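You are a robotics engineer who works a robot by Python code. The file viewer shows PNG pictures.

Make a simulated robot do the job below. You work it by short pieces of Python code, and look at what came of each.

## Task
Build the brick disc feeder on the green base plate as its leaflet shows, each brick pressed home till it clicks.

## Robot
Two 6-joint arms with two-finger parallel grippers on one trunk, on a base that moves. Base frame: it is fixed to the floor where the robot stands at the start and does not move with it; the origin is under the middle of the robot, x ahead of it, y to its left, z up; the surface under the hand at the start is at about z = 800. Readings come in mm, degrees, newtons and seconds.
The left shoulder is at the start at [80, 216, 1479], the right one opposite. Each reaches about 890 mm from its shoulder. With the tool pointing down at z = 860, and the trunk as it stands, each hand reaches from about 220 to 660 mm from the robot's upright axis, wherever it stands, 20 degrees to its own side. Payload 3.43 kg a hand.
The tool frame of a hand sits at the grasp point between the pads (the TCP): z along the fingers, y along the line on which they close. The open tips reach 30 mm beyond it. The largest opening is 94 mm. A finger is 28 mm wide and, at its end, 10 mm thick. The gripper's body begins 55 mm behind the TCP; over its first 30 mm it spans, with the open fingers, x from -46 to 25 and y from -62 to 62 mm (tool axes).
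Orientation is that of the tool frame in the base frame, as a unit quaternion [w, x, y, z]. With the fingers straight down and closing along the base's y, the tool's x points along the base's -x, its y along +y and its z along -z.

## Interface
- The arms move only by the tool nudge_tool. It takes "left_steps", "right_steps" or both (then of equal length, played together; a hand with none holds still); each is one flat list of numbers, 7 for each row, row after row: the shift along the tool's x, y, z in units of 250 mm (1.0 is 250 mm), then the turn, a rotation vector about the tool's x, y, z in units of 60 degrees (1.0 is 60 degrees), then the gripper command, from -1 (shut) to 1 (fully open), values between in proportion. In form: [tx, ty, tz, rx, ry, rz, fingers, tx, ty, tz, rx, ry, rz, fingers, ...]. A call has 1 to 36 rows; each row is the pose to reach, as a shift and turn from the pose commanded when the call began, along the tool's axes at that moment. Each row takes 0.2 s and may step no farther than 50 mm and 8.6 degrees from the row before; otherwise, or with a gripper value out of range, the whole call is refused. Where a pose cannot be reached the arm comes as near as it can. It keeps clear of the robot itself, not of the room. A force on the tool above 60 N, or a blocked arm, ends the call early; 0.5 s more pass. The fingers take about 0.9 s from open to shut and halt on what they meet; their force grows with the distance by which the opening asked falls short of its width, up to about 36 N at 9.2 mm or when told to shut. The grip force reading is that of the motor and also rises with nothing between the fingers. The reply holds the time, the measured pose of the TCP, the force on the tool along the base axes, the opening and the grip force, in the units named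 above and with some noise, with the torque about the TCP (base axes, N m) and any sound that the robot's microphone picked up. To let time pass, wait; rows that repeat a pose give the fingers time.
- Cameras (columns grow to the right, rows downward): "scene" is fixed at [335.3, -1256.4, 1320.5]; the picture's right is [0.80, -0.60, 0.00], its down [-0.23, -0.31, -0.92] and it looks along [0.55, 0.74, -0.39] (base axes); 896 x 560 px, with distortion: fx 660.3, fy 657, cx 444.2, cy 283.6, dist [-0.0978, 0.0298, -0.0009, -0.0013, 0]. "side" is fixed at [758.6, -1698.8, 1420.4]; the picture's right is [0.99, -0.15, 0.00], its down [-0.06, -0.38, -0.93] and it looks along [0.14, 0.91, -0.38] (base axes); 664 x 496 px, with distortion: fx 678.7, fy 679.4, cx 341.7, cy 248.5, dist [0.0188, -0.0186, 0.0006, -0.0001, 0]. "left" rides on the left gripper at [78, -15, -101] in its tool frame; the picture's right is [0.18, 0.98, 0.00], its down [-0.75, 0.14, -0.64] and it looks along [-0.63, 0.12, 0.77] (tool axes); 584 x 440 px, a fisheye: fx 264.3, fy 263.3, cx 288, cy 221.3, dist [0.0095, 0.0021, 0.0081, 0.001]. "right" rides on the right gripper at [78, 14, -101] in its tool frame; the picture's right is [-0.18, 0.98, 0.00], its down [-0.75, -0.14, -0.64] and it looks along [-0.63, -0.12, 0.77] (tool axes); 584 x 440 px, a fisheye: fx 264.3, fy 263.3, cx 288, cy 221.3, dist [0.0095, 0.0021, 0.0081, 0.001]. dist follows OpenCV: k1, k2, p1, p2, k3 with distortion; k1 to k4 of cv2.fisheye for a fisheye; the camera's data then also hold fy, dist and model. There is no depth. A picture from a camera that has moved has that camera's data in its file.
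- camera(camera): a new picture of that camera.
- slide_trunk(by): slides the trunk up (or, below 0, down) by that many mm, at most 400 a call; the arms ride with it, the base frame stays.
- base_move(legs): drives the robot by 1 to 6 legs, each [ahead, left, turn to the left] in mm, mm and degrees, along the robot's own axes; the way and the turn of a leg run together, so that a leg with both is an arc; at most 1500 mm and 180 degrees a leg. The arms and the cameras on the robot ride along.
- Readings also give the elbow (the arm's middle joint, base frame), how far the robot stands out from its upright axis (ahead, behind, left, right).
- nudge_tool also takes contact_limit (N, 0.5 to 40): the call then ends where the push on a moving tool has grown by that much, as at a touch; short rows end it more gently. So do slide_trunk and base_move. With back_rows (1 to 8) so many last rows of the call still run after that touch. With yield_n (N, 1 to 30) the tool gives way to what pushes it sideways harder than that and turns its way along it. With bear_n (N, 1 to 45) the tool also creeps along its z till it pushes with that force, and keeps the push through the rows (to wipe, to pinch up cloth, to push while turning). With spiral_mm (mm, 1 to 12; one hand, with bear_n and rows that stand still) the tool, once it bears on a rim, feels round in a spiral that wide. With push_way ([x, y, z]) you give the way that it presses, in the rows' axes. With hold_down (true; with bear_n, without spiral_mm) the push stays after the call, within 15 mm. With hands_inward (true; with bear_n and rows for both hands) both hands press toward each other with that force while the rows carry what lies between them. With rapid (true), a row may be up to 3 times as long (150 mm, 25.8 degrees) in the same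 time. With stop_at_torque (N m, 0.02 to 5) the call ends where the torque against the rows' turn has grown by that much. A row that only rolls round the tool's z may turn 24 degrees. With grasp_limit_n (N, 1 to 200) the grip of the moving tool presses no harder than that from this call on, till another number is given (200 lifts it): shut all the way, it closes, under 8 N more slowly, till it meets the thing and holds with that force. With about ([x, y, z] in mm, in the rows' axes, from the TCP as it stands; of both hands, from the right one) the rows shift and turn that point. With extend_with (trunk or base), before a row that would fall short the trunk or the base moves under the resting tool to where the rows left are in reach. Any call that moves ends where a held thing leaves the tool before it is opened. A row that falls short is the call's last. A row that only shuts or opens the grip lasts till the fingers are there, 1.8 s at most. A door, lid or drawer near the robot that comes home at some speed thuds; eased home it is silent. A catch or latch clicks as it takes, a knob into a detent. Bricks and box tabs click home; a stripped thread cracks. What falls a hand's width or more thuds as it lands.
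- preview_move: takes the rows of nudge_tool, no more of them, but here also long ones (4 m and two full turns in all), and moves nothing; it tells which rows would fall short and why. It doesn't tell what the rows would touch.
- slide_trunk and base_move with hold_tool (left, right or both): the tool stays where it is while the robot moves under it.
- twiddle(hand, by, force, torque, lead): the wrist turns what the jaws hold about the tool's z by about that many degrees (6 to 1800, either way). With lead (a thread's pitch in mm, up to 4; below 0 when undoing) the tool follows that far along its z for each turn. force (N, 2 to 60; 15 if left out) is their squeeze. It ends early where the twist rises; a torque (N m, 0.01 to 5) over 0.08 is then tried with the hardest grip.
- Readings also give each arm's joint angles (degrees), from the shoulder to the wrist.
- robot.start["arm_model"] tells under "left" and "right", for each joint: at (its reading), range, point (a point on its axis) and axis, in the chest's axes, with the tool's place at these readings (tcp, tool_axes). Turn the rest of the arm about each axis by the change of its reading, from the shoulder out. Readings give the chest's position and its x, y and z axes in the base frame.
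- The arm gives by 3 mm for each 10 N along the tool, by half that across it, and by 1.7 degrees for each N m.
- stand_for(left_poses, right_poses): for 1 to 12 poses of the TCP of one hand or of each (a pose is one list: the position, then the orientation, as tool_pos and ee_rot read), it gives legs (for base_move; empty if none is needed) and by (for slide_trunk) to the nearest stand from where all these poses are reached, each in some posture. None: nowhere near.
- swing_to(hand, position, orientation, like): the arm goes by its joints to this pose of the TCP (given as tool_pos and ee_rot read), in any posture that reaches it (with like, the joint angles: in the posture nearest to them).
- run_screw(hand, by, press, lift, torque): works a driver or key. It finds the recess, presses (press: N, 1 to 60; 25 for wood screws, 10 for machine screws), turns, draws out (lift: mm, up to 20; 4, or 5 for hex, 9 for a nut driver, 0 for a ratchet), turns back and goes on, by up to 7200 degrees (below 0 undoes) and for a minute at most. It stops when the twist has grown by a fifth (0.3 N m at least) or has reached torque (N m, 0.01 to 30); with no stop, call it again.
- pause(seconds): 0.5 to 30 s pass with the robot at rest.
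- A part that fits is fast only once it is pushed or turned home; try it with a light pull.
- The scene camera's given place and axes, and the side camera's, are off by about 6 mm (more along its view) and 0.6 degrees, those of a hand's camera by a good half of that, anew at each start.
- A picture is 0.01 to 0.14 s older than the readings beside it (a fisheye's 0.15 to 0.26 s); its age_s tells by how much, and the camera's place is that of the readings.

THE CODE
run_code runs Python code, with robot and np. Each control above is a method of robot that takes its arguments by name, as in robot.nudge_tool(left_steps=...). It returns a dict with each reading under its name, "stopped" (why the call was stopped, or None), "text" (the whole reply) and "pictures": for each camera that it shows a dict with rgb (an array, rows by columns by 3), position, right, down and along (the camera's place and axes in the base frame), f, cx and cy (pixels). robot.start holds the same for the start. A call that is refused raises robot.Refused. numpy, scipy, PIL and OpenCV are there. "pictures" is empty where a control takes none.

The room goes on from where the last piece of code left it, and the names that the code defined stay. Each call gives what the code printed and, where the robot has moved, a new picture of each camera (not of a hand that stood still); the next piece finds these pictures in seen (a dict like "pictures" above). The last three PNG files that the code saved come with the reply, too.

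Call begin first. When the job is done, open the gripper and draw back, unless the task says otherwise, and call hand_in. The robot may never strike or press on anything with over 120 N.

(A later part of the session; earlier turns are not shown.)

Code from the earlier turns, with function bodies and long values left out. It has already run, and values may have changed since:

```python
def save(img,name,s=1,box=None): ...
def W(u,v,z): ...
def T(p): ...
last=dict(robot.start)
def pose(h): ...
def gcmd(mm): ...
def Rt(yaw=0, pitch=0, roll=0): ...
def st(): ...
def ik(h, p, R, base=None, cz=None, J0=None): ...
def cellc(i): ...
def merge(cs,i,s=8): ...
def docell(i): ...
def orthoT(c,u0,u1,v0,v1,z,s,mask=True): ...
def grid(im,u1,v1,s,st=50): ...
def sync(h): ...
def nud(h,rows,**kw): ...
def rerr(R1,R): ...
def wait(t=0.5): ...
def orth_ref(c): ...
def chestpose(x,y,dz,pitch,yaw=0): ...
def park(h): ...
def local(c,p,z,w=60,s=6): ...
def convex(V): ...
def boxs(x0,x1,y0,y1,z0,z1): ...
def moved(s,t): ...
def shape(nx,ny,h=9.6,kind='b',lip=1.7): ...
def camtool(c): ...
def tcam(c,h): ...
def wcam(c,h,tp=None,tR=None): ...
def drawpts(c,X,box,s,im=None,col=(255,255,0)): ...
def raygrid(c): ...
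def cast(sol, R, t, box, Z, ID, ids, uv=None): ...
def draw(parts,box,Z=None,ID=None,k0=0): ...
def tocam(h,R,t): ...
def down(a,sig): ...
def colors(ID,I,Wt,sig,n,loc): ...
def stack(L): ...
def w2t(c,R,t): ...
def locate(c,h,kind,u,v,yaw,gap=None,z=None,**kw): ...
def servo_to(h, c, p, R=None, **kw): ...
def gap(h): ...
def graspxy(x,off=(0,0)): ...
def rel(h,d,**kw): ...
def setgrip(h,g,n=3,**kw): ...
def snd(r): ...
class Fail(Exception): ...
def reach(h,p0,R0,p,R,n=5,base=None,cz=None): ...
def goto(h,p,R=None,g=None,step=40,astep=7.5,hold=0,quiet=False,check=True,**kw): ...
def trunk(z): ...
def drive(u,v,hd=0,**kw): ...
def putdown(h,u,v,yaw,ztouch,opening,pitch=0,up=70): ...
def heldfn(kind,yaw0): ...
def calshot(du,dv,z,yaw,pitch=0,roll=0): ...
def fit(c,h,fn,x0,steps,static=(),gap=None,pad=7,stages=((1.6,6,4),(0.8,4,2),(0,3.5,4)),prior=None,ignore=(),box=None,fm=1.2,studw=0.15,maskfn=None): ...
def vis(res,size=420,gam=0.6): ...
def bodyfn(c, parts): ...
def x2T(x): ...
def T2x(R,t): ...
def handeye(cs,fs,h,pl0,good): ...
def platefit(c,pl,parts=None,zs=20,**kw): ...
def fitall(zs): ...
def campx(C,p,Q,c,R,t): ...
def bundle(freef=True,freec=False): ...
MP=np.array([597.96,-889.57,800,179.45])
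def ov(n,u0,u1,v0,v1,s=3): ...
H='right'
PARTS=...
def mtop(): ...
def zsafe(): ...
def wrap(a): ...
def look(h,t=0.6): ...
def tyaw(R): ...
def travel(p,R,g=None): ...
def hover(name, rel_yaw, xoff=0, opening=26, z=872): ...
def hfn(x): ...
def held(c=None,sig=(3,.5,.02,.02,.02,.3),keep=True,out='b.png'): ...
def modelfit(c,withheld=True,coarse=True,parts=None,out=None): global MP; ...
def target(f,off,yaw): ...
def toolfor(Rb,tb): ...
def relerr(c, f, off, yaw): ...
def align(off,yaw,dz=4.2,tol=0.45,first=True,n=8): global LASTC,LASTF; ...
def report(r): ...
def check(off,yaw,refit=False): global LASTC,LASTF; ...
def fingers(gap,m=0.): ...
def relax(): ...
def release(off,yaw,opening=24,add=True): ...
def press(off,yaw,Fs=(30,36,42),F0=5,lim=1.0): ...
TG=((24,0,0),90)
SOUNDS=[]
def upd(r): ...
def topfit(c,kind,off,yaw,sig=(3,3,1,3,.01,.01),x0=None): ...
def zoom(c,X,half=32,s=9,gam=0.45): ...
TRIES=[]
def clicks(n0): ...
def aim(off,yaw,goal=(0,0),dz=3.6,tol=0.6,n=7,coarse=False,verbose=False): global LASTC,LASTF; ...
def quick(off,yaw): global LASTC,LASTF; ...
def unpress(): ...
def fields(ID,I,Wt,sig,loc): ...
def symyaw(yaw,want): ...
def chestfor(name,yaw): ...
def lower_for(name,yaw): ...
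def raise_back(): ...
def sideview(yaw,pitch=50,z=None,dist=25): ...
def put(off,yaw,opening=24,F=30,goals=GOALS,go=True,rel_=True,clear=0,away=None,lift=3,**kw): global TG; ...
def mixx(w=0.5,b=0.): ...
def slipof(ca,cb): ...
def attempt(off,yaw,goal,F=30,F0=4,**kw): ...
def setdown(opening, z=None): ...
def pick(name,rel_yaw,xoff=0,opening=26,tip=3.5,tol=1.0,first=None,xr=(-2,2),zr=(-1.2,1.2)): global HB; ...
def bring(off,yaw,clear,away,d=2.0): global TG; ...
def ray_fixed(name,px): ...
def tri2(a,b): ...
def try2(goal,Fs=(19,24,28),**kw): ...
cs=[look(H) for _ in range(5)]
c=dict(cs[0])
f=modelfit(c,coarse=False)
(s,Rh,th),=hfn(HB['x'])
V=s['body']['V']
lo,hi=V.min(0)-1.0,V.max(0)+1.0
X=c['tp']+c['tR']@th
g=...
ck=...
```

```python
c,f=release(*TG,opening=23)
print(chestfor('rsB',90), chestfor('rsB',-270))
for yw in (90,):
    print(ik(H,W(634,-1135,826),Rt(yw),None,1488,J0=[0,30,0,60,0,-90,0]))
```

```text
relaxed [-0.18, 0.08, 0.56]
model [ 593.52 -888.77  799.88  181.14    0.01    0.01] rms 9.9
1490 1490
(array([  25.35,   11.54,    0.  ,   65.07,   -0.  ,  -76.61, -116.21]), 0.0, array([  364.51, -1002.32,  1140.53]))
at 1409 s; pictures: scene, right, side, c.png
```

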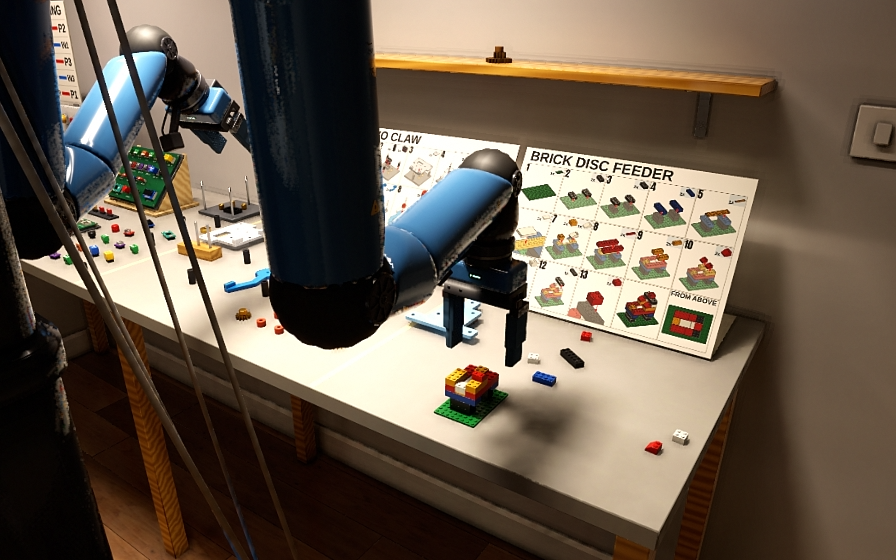

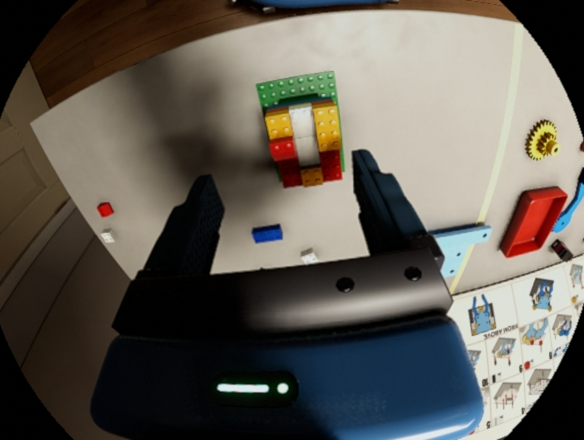

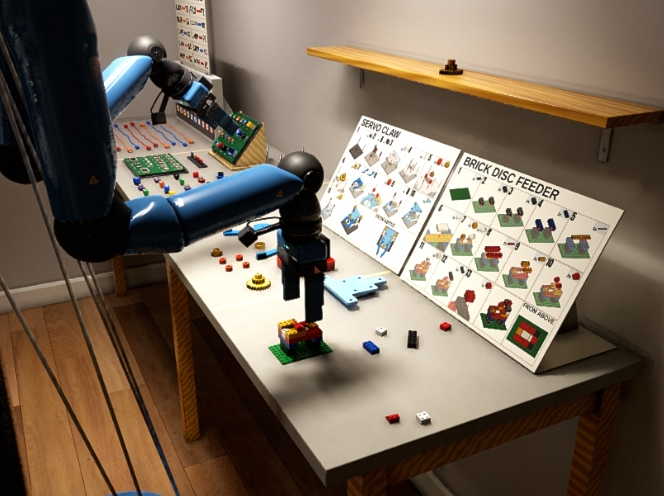

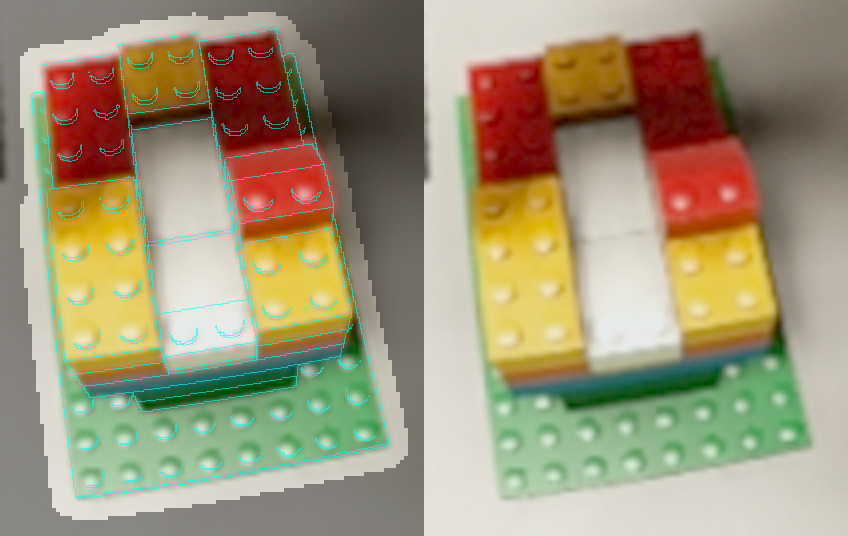

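```python
def best_locate(c,name,span=4,dyaw=(0,)):
    kind,*x=PARTS[name]; out=[]
    for du,dv in [(0,0),(span,0),(-span,0),(0,span),(0,-span)]:
        for dy in dyaw:
            try: out.append(locate(c,H,kind,x[0]+du,x[1]+dv,x[2]+dy,c['gap'],fm=1.0))
            except Fail: pass
    out.sort(key=lambda f:f['rms'])
    for f in out: print(f['x'],round(f['rms'],1))
    PARTS[name]=(kind,*out[0]['x']); return out[0]
c,f=hover('rsB',180,xoff=3,opening=26); f=best_locate(c,'rsB'); save(vis(f,400),'a.png'); print(st())
```

```text
goto off right 5.3 0.5
hover rsB [  633.8  -1134.01   -95.49] moved [-0.2   0.99 -5.49] rms 14.3 [198.   61.   52.5]
[  633.79 -1134.05   -95.54] 12.8
[  633.8  -1134.01   -95.52] 14.2
[  633.79 -1134.02   -95.49] 14.2
[  633.75 -1134.01   -95.5 ] 14.5
[  634.05 -1129.94   -95.57] 19.8
base uv [ 187.17 -736.94] hd -0.6 chest z 1472.7 out [502.0, 402.0, 395.0, 492.0]
left [ 615.06 -399.85 1116.1 ] ypr [ 10.05 -44.64   0.13] gap 70.6 gf 0.0 F [1.0, 0.5, 0.1] J [26.9, -15.5, 0.0, 139.9, 11.1, -80.9, -13.2]
right [  635.12 -1130.29   867.3 ] ypr [89.93 -0.44  0.18] gap 44.0 gf 0.1 F [-0.2, 0.7, -0.5] J [24.9, 9.0, 0.0, 79.2, 0.3, -88.6, -115.7]
None
at 1414 s; pictures: scene, right, side, a.png
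```

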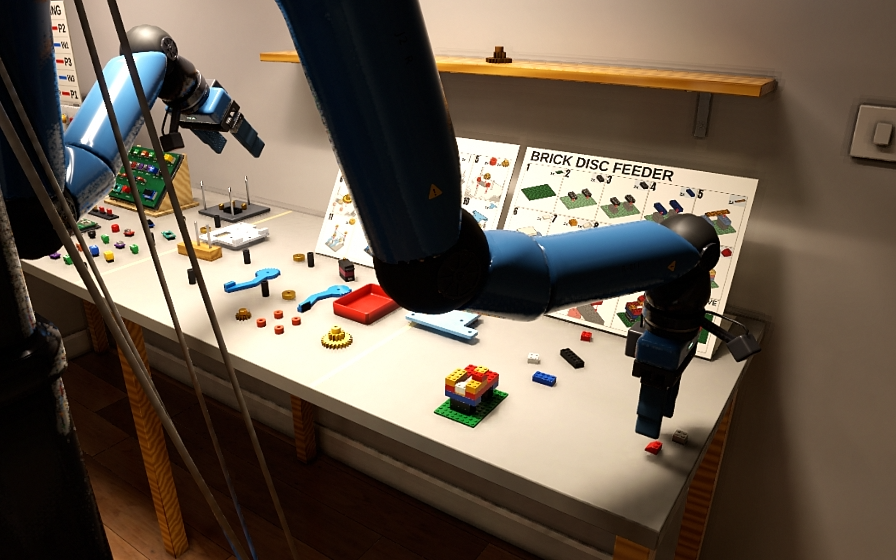

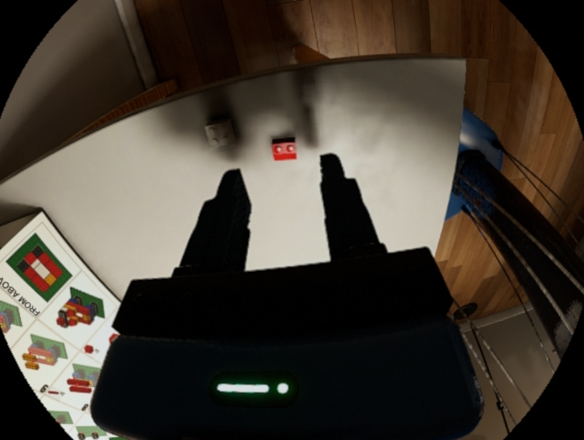

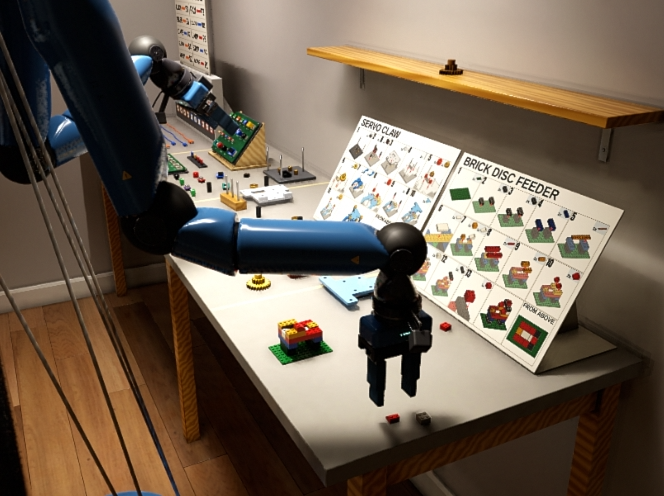

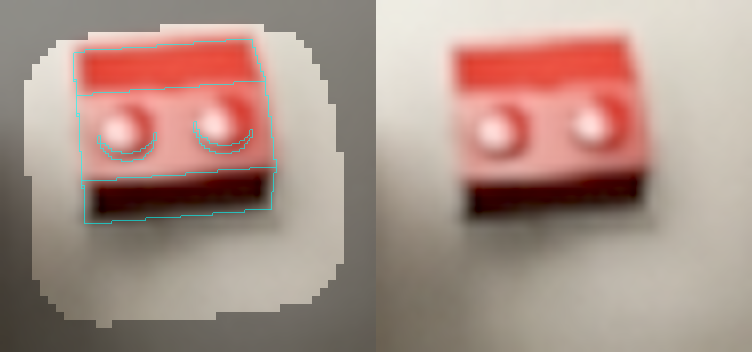

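```python
g=pick('rsB',180,xoff=3,opening=25,tip=2.5,first=(c,f),xr=(-1.5,1.5),zr=(-0.8,0.8)); print(HB)
travel(W(640,-1040,zsafe()),Rt(0)); g=held(out='a.png'); print(HB)
```

```text
aligned 2 [-0.21 -0.25  0.63] rms 9.2
before closing [ 2.84 -0.   31.45] dyaw 2.2 rms 10.0
before closing [ 2.46 -1.55 32.79] dyaw 2.1 rms 9.1
gap 14.4 35.6 [0.0, 0.4, 0.2]
held [ 2.22 -0.19 32.78  0.   -0.01 -0.22] sd [0.02 0.43 0.02] rms 13.7 gap 14.4
{'name': 'rsB', 'kind': 's22', 'ry': -180, 'x': array([ 2.22, -0.19, 32.78,  0.  , -0.01, -0.22]), 'pre': array([ 2.46, -1.55, 32.79])}
held [ 2.16  0.25 32.78  0.   -0.01 -0.66] sd [0.04 0.44 0.02] rms 9.8 gap 14.4
{'name': 'rsB', 'kind': 's22', 'ry': -180, 'x': array([ 2.16,  0.25, 32.78,  0.  , -0.01, -0.66]), 'pre': array([ 2.46, -1.55, 32.79])}
at 1428 s; pictures: scene, right, side, b.png, a.png
```

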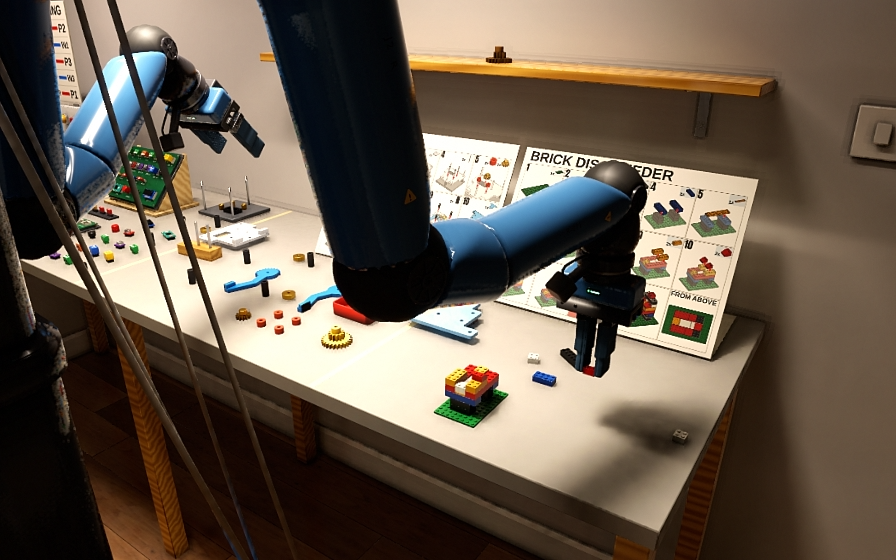

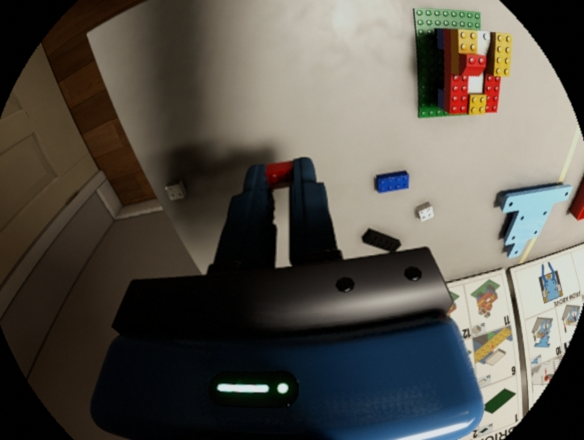

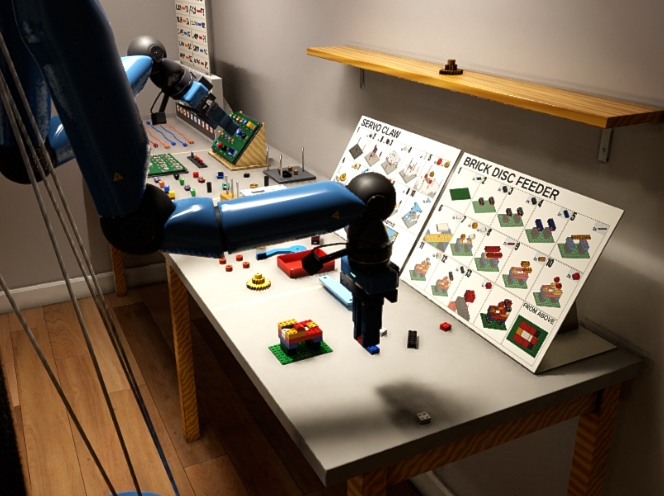

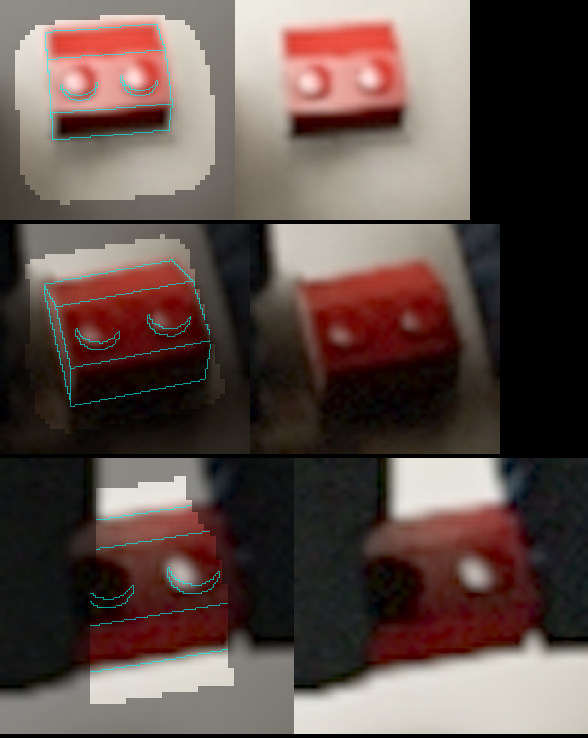

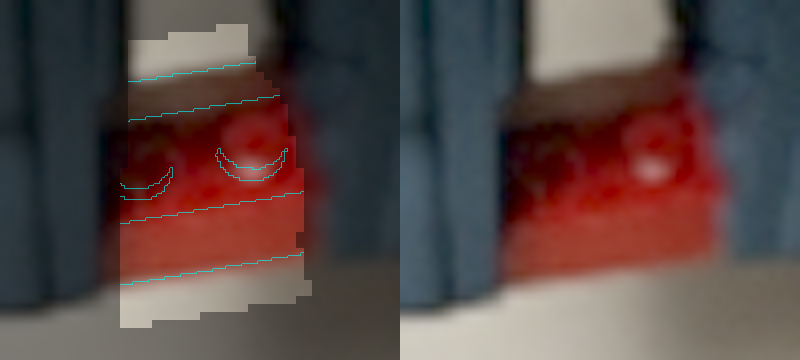

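```python
HB['x'][0]=2.25; HB['x'][1]=-0.12; HB['x'][5]=-0.15
def put2(off,yaw,goals,Fs=(22,27),go=True,lift=3,**kw):
    global TG; TG=(off,yaw); kw={'tol':0.38,'n':12,**kw}
    if go:
        p,R=toolfor(*target(dict(x=[MP[0],MP[1],800,MP[3],0,0]),off,yaw)); print('tool yaw',round(tyaw(R),1))
        travel(p+[0,0,18],R)
    for k,goal in enumerate(goals):
        ck=try2(goal,Fs=Fs,coarse=(go and k==0),**kw)
        if ck or TRIES[-1][2][2]-TRIES[-1][3][2]>0.55: break
        relax(); rel(H,(0,0,lift),step=1.5)
    save(vis(LASTF,560,.55),'a.png'); return ck
print(put2((8,-16,48),0,[(-0.5,0.05),(-0.6,0.05),(-0.1,0.05),(-0.9,0.05)]))
```

```text
tool yaw 1.0
hover [-0.34  0.32  5.57 -0.05] touch [-0.35  0.49  0.32 -0.02] [-0.67, -0.75, 3.38] z 885.4 800.3942537899272
   press 22 [-0.31  0.71  0.58 -0.12] [-2.59, -3.44, 22.36] slip 0.06 z 885.3 800.128616620191 [-0.19, 0.17, 0.0]
   press 27 [-0.37  0.73  0.53 -0.06] [-1.59, -2.54, 26.44] slip 0.01 z 885.3 800.1475023123226 [-0.18, 0.19, -0.02]
relaxed [-0.02, -0.22, 0.11]
hover [-0.48 -0.24  5.44  0.44] touch [-0.58 -0.23  0.74  0.4 ] [-0.47, -0.76, 4.18] z 886.2 800.7975190479364
   press 22 [-0.72 -0.18  0.55  0.38] [-2.68, -3.42, 22.25] slip 0.1 z 886.1 800.730254879344 [-0.14, 0.15, 0.01]
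   >> 1457.2 heard: click
   press 27 [-1.19 -0.01 -1.2  -0.17] [-1.75, -2.6, 26.1] slip 0.14 z 884.5 800.5104184517924 [-0.16, 0.23, -0.04]
1
at 1458 s; pictures: scene, right, side, a.png
```

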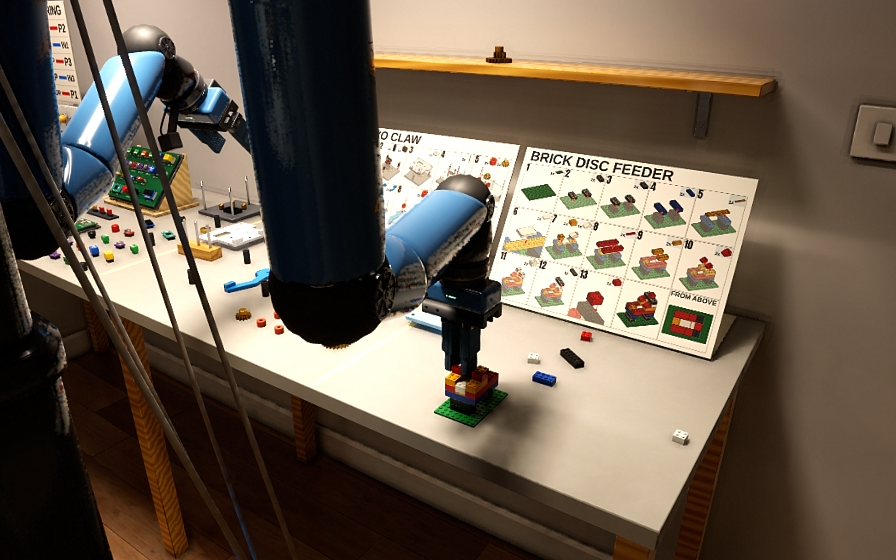

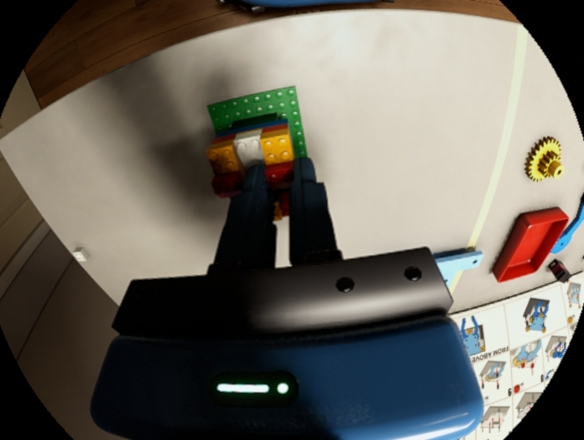

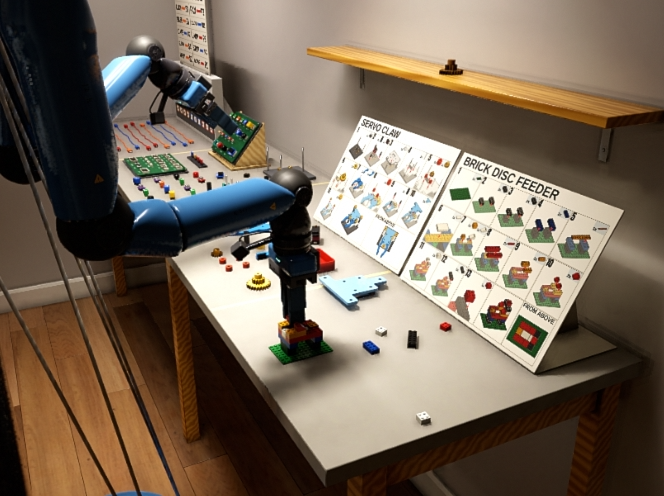

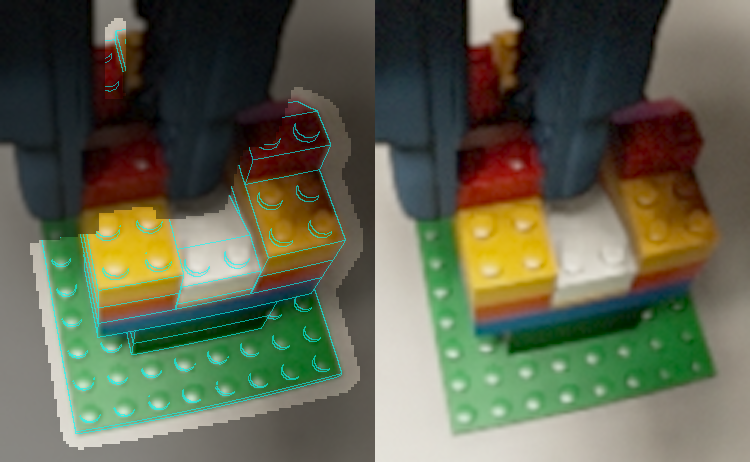

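```python
c,f=release(*TG,opening=22)
print(chestfor('w22A',15))
```

```text
relaxed [0.05, 0.12, 3.23]
model [ 593.5  -888.59  799.82  181.65    0.      0.02] rms 9.5
1490
at 1464 s; pictures: scene, right, side, c.png
```

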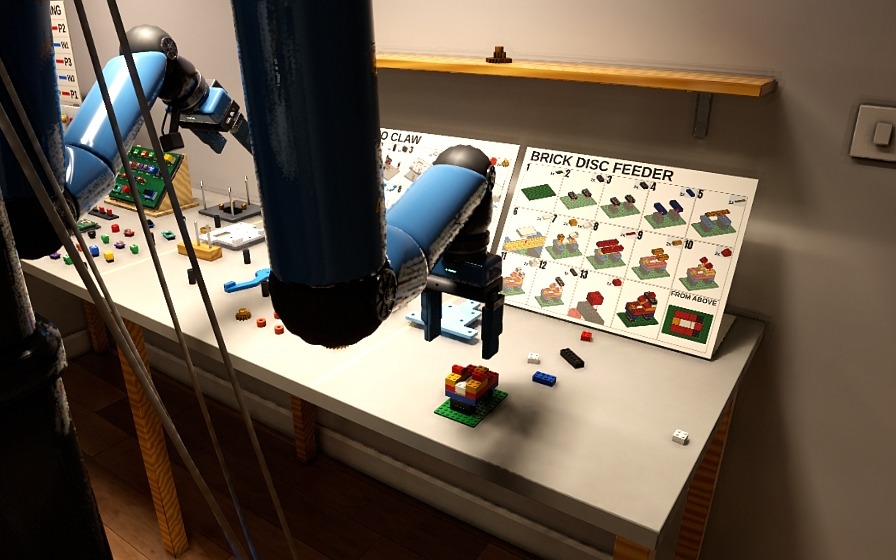

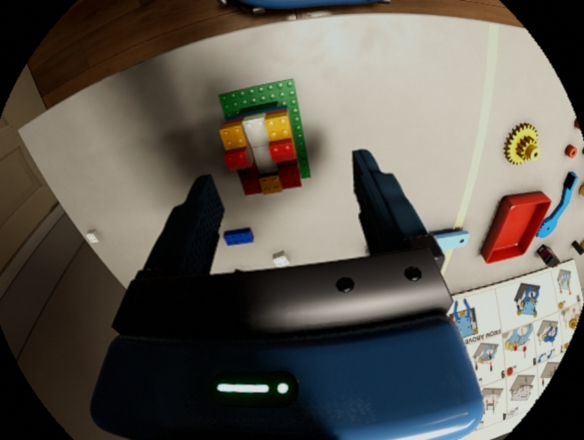

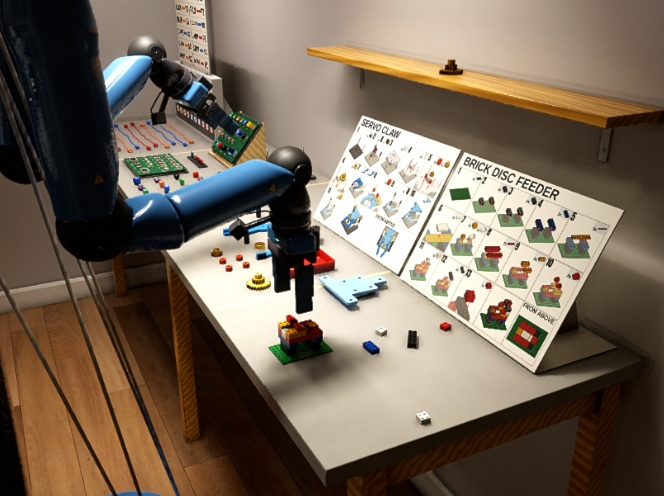

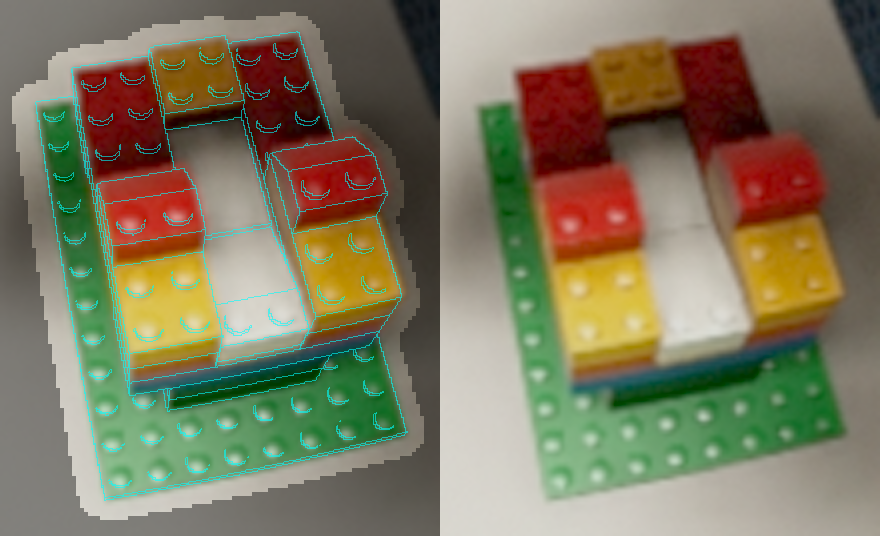

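```python
c,f=hover('w22A',0,xoff=-7.5,opening=26); f=best_locate(c,'w22A',span=3); save(vis(f,400,1.0),'a.png')
```

```text
hover w22A [ 748.78 -902.53   19.42] moved [ 0.78 -0.53  4.42] rms 5.1 [91. 83. 69.]
[ 748.78 -902.54   19.49] 5.0
[ 748.77 -902.53   19.44] 5.1
[ 748.77 -902.51   19.5 ] 5.1
[ 748.79 -902.53   19.46] 5.1
[ 752.98 -901.26   19.27] 12.2
at 1467 s; pictures: scene, right, side, a.png
```

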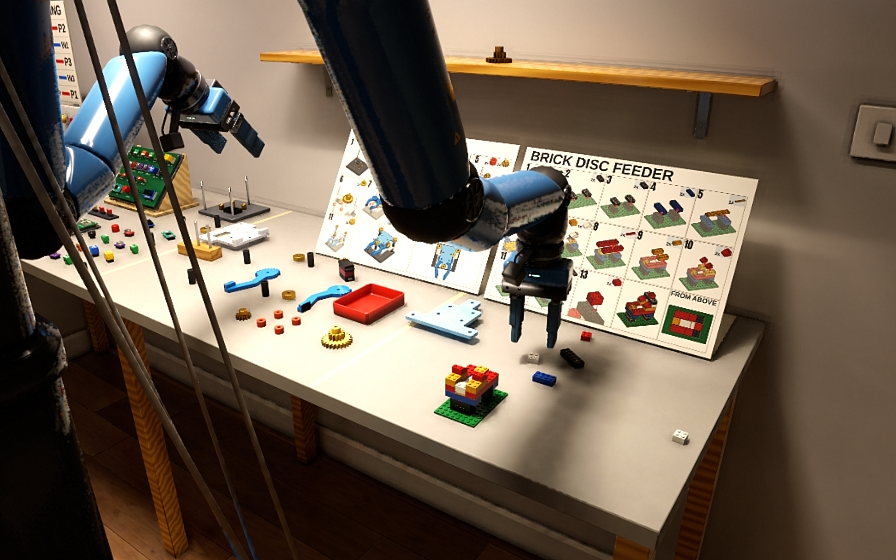

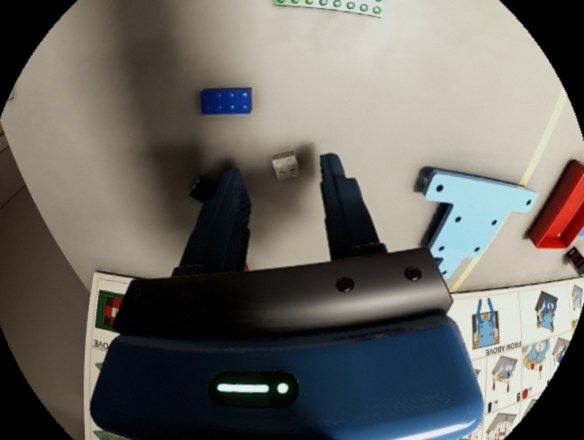

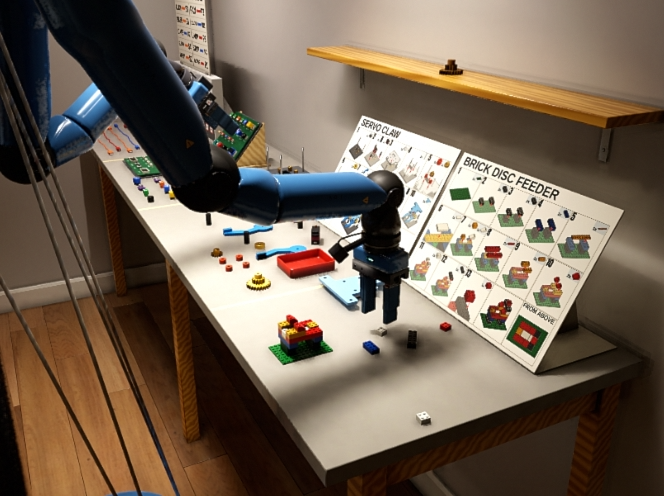

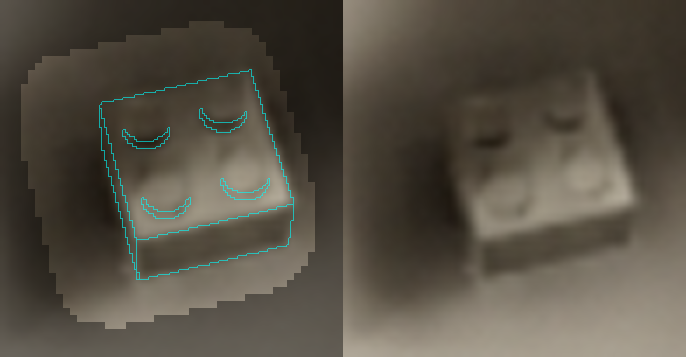

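```python
g=pick('w22A',0,xoff=-7.6,opening=26,tip=2.2,first=(c,f),xr=(-0.7,0.6),zr=(-0.9,0.8)); print(HB)
```

```text
Traceback (most recent call last):
  File "code115", line 1, in <module>
    g=pick('w22A',0,xoff=-7.6,opening=26,tip=2.2,first=(c,f),xr=(-0.7,0.6),zr=(-0.9,0.8)); print(HB)
  File "code84", line 17, in pick
    if np.linalg.norm(f['x'][:2]-x[:2])>4 or abs(f['x'][2]-x[2])>6: save(stack(V+[vis(f,260)]),'a.png'); raise Fail(f'fit jumped {x} {f["x"]}')
                                                                                                         ^^^^^^^^^^^^^^^^^^^^^^^^^^^^^^^^^^^^^^
Fail: fit jumped [ 748.78 -902.54   19.49] [ 748.02 -903.15   25.9 ]
at 1468 s; pictures: scene, right, side, a.png
```

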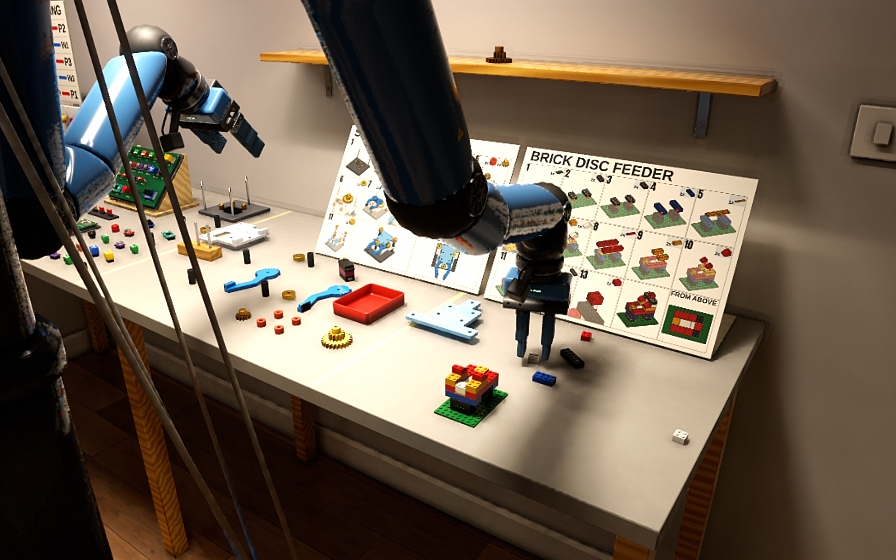

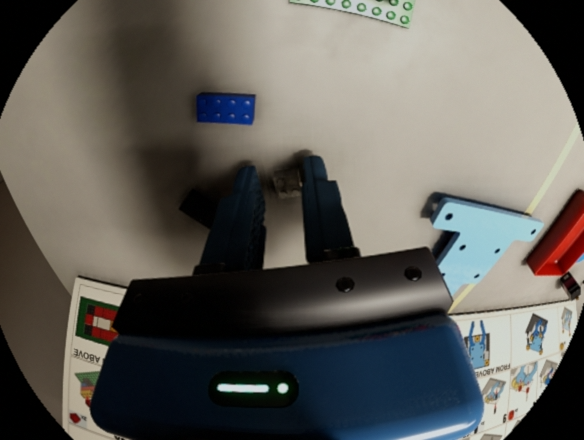

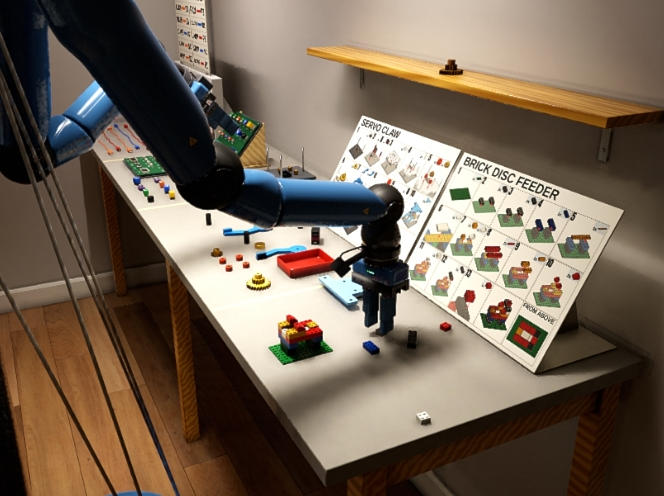

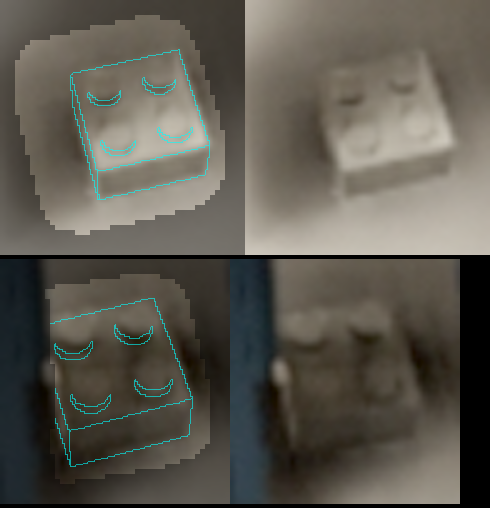

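```python
PARTS['w22A']=('22',748.78,-902.54,19.5)
def avg(n=3):
    cs=[look(H) for _ in range(n)]; c=dict(cs[-1]); c['rgb']=np.mean([k['rgb'] for k in cs[(1 if n>2 else 0):]],0).round().astype(np.uint8); c['tp']=np.mean([k['tp'] for k in cs],0); return c
def inspect_part(name,c=None):
    c=c or avg(); kind,*x=PARTS[name]
    f=locate(c,H,kind,*x,c['gap'],fm=0.8,pad=5,stages=((0.8,4,2),(0,3,4)),prior=(x,(1.0,1.0,0.3)))
    d=c['tR'].T@(W(f['x'][0],f['x'][1],800)-c['tp']); d0=c['tR'].T@(W(x[0],x[1],800)-c['tp'])
    print('fit',f['x'],'in tool',d,'by prior',d0,'dyaw',round(wrap(x[2]-tyaw(c['tR'])),1),'rms',round(f['rms'],1)); return c,f,d,d0
c,f,d,d0=inspect_part('w22A')
m=(d+d0)/2-[-7.6,0,32.2]
rel(H,c['tR']@m,step=2.5,contact_limit=3)
c,f,d,d0=inspect_part('w22A'); save(vis(f,400,.55),'a.png')
```

```text
fit [ 748.45 -903.25   19.69] in tool [-9.17  1.04 46.43] by prior [-9.72  1.6  46.43] dyaw 0.4 rms 5.0
fit [ 748.84 -902.34   19.83] in tool [-7.08 -0.9  31.45] by prior [-6.96 -1.06 31.45] dyaw 0.4 rms 6.5
at 1474 s; pictures: scene, right, side, a.png
```

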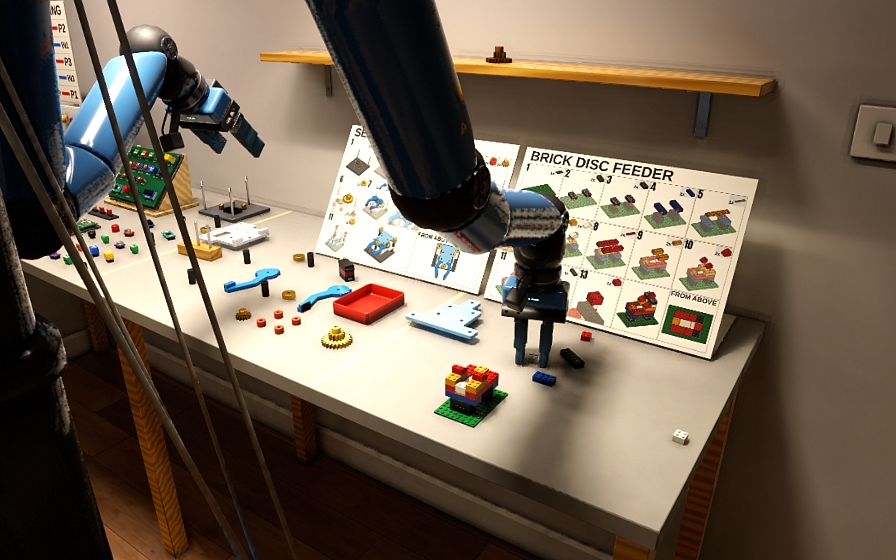

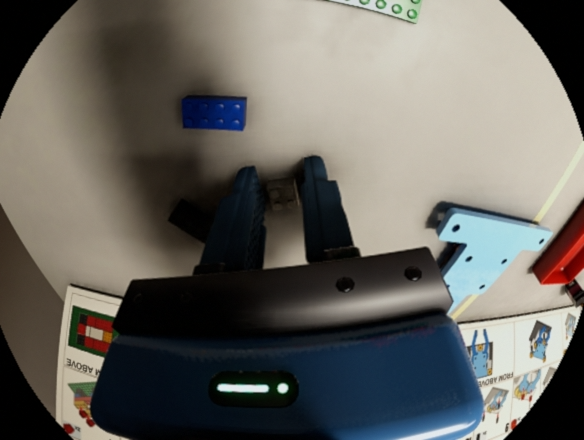

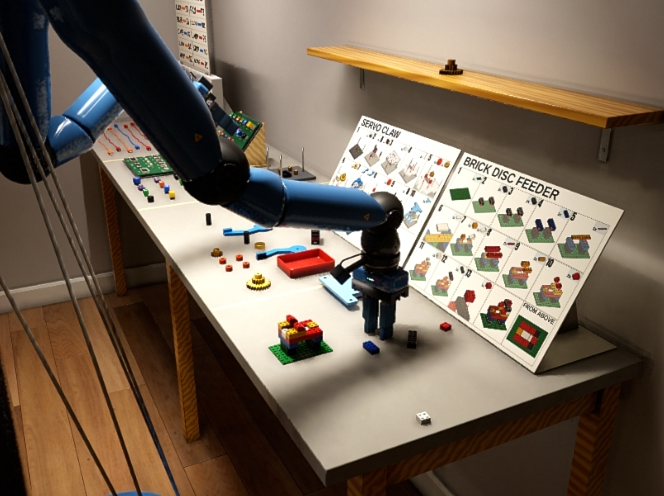

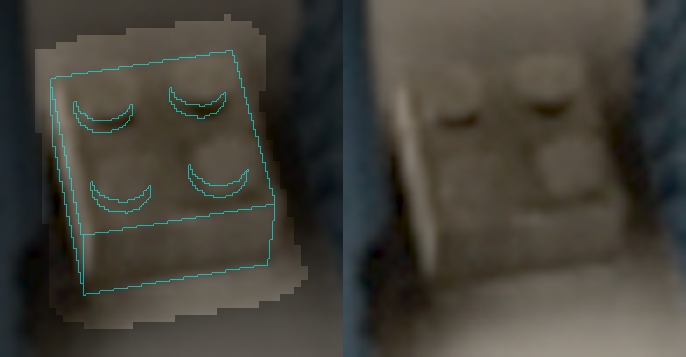

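```python
rel(H,(0,0,1.1),step=2)
c,f,d,d0=inspect_part('w22A')
def finish_pick(name,rel_yaw,d):
    global HB
    setgrip(H,-1,2); print('gap',gap(H),last[H+'_grasp_force'],last[H+'_force'])
    rel(H,(0,0,12),step=5); rel(H,(0,0,28),step=15)
    HB=dict(name=name,kind=PARTS[name][0],ry=-rel_yaw,x=np.array([d[0],0,d[2],0,0,0]),pre=d)
    return held(avg(),out='b.png')
if -8.4<d[0]<-6.6 and 31.9<d[2]<33.3: g=finish_pick('w22A',0,d); print(HB)
```

```text
fit [ 749.04 -902.03   20.01] in tool [-6.97 -0.84 32.2 ] by prior [-6.55 -1.23 32.2 ] dyaw 0.4 rms 7.9
gap 14.7 36.3 [0.7, -0.7, 0.1]
held [-6.17 -0.19 32.2  -0.    0.    0.19] sd [0.05 0.4  0.02] rms 8.3 gap 14.7
{'name': 'w22A', 'kind': '22', 'ry': 0, 'x': array([-6.17, -0.19, 32.2 , -0.  ,  0.  ,  0.19]), 'pre': array([-6.97, -0.84, 32.2 ])}
at 1481 s; pictures: scene, right, side, b.png
```

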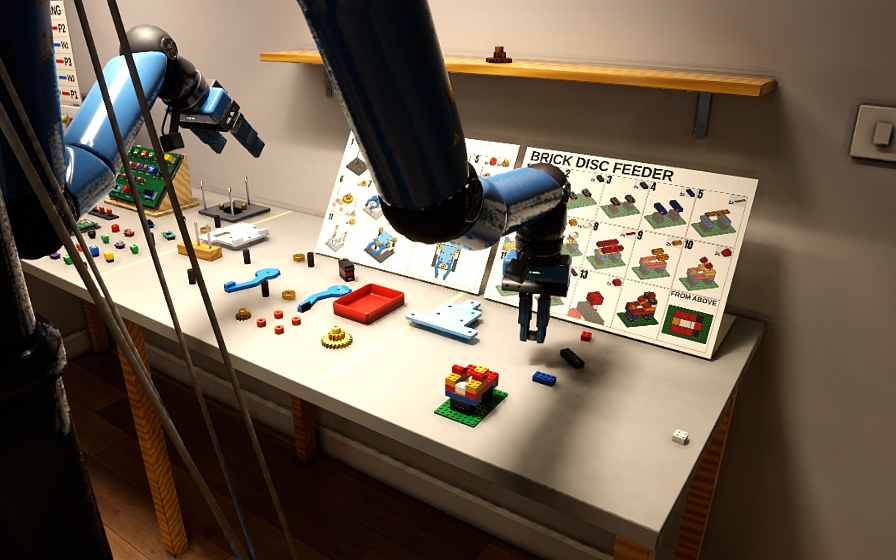

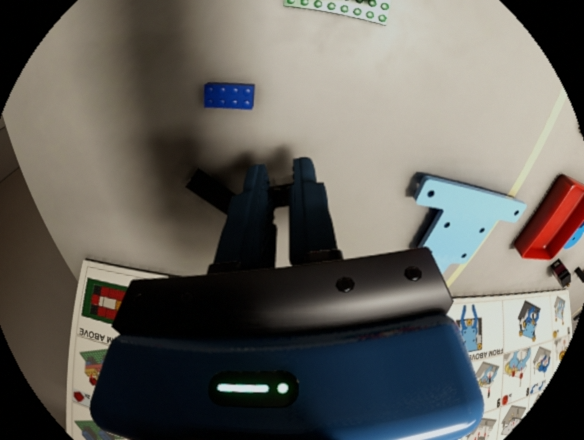

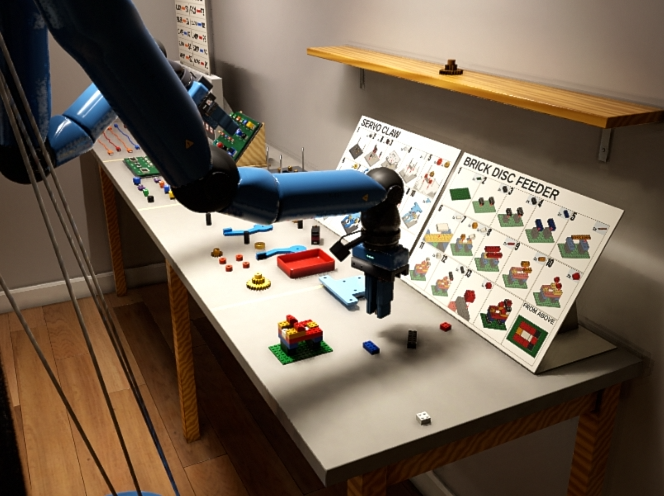

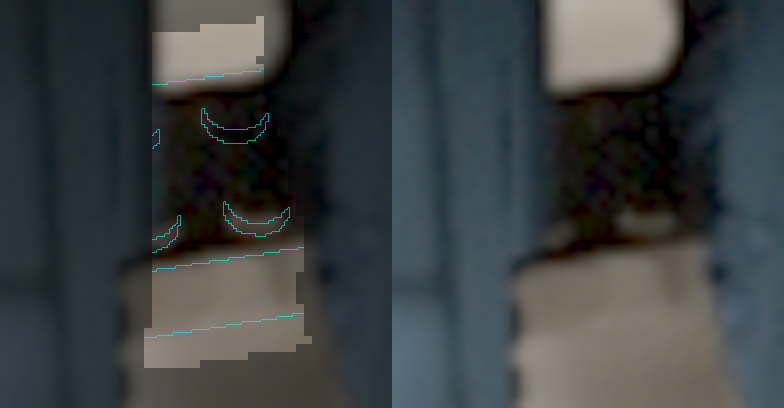

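```python
rel(H,(0,0,800+HB['x'][2]+5-pose(H)[0][2]),step=12)
r=rel(H,(0,0,-10),step=1.2,contact_limit=2,quiet=True); print(r['stopped'])
c=look(H); (s,R,t),=hfn(HB['x']); p=T(c['tp']+c['tR']@t); print(p, c['tp'][2]); PARTS['w22A']=('22',p[0],p[1],tyaw(c['tR']))
setgrip(H,gcmd(26),3); sync(H)
c,f,d,d0=inspect_part('w22A'); V=[vis(f,300,.55)]
rel(H,c['tR']@np.array([2.0,0,d[2]-32.5]),step=2)
c,f,d,d0=inspect_part('w22A'); V.append(vis(f,300,.55)); save(stack(V),'a.png')
```

```text
stopped in row 6 (right hand): the force on the tool changed by as much as was asked; the commanded pose now lies on the row's line, as far along as the tool got
[ 747.32 -902.9   801.05] 833.2539330624213
fit [ 748.17 -903.18   18.67] in tool [-6.76 -0.63 33.  ] by prior [-6.05 -0.09 33.  ] dyaw 0.0 rms 12.7
fit [ 747.76 -901.98   19.29] in tool [-7.84  1.15 33.  ] by prior [-7.12  0.42 33.  ] dyaw 0.0 rms 6.7
at 1489 s; pictures: scene, right, side, a.png
```

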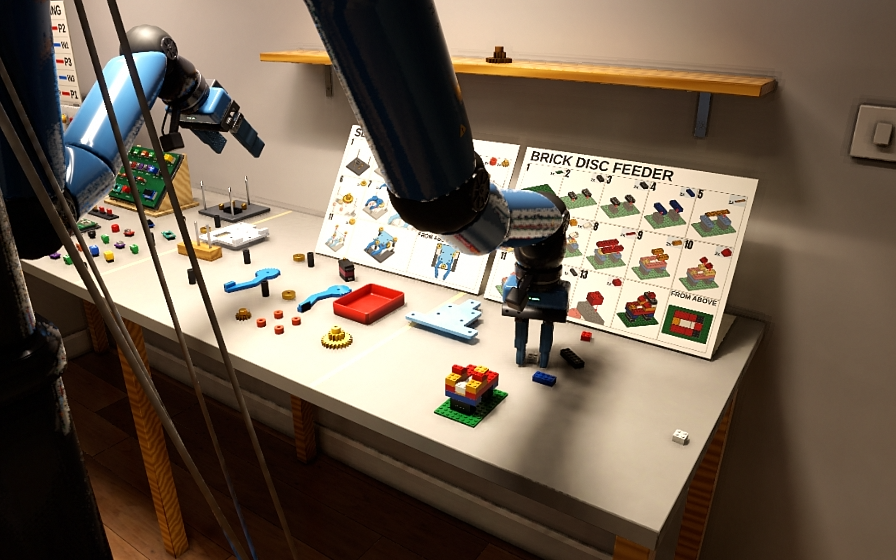

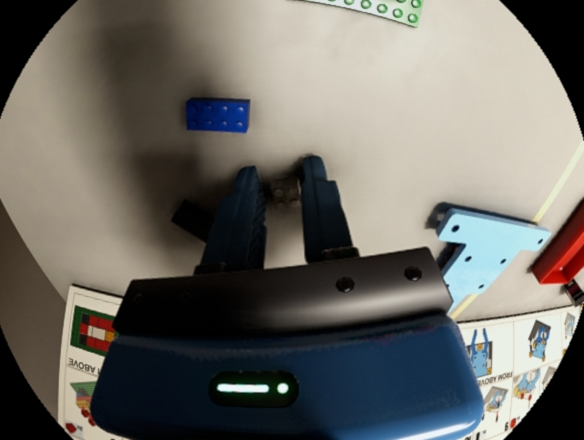

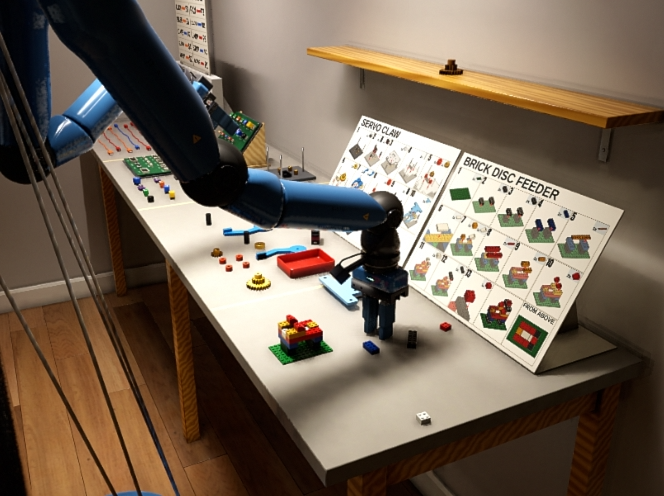

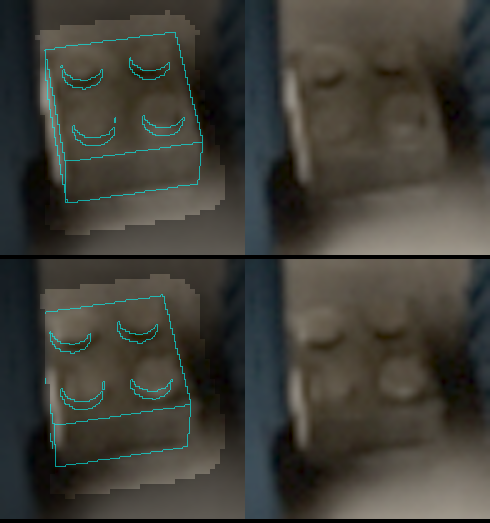

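```python
g=finish_pick('w22A',0,d); print(HB)
travel(W(660,-900,zsafe()+5),Rt(1)); g=held(avg(),out='a.png',keep=False)
```

```text
gap 14.4 35.9 [0.3, -1.0, -0.6]
held [-7.92 -0.02 33.   -0.    0.    0.16] sd [0.05 0.49 0.02] rms 5.4 gap 14.4
{'name': 'w22A', 'kind': '22', 'ry': 0, 'x': array([-7.92, -0.02, 33.  , -0.  ,  0.  ,  0.16]), 'pre': array([-7.84,  1.15, 33.  ])}
held [-7.98 -0.15 33.   -0.    0.01  0.33] sd [0.04 0.47 0.02] rms 9.7 gap 14.4
at 1498 s; pictures: scene, right, side, b.png, a.png
```

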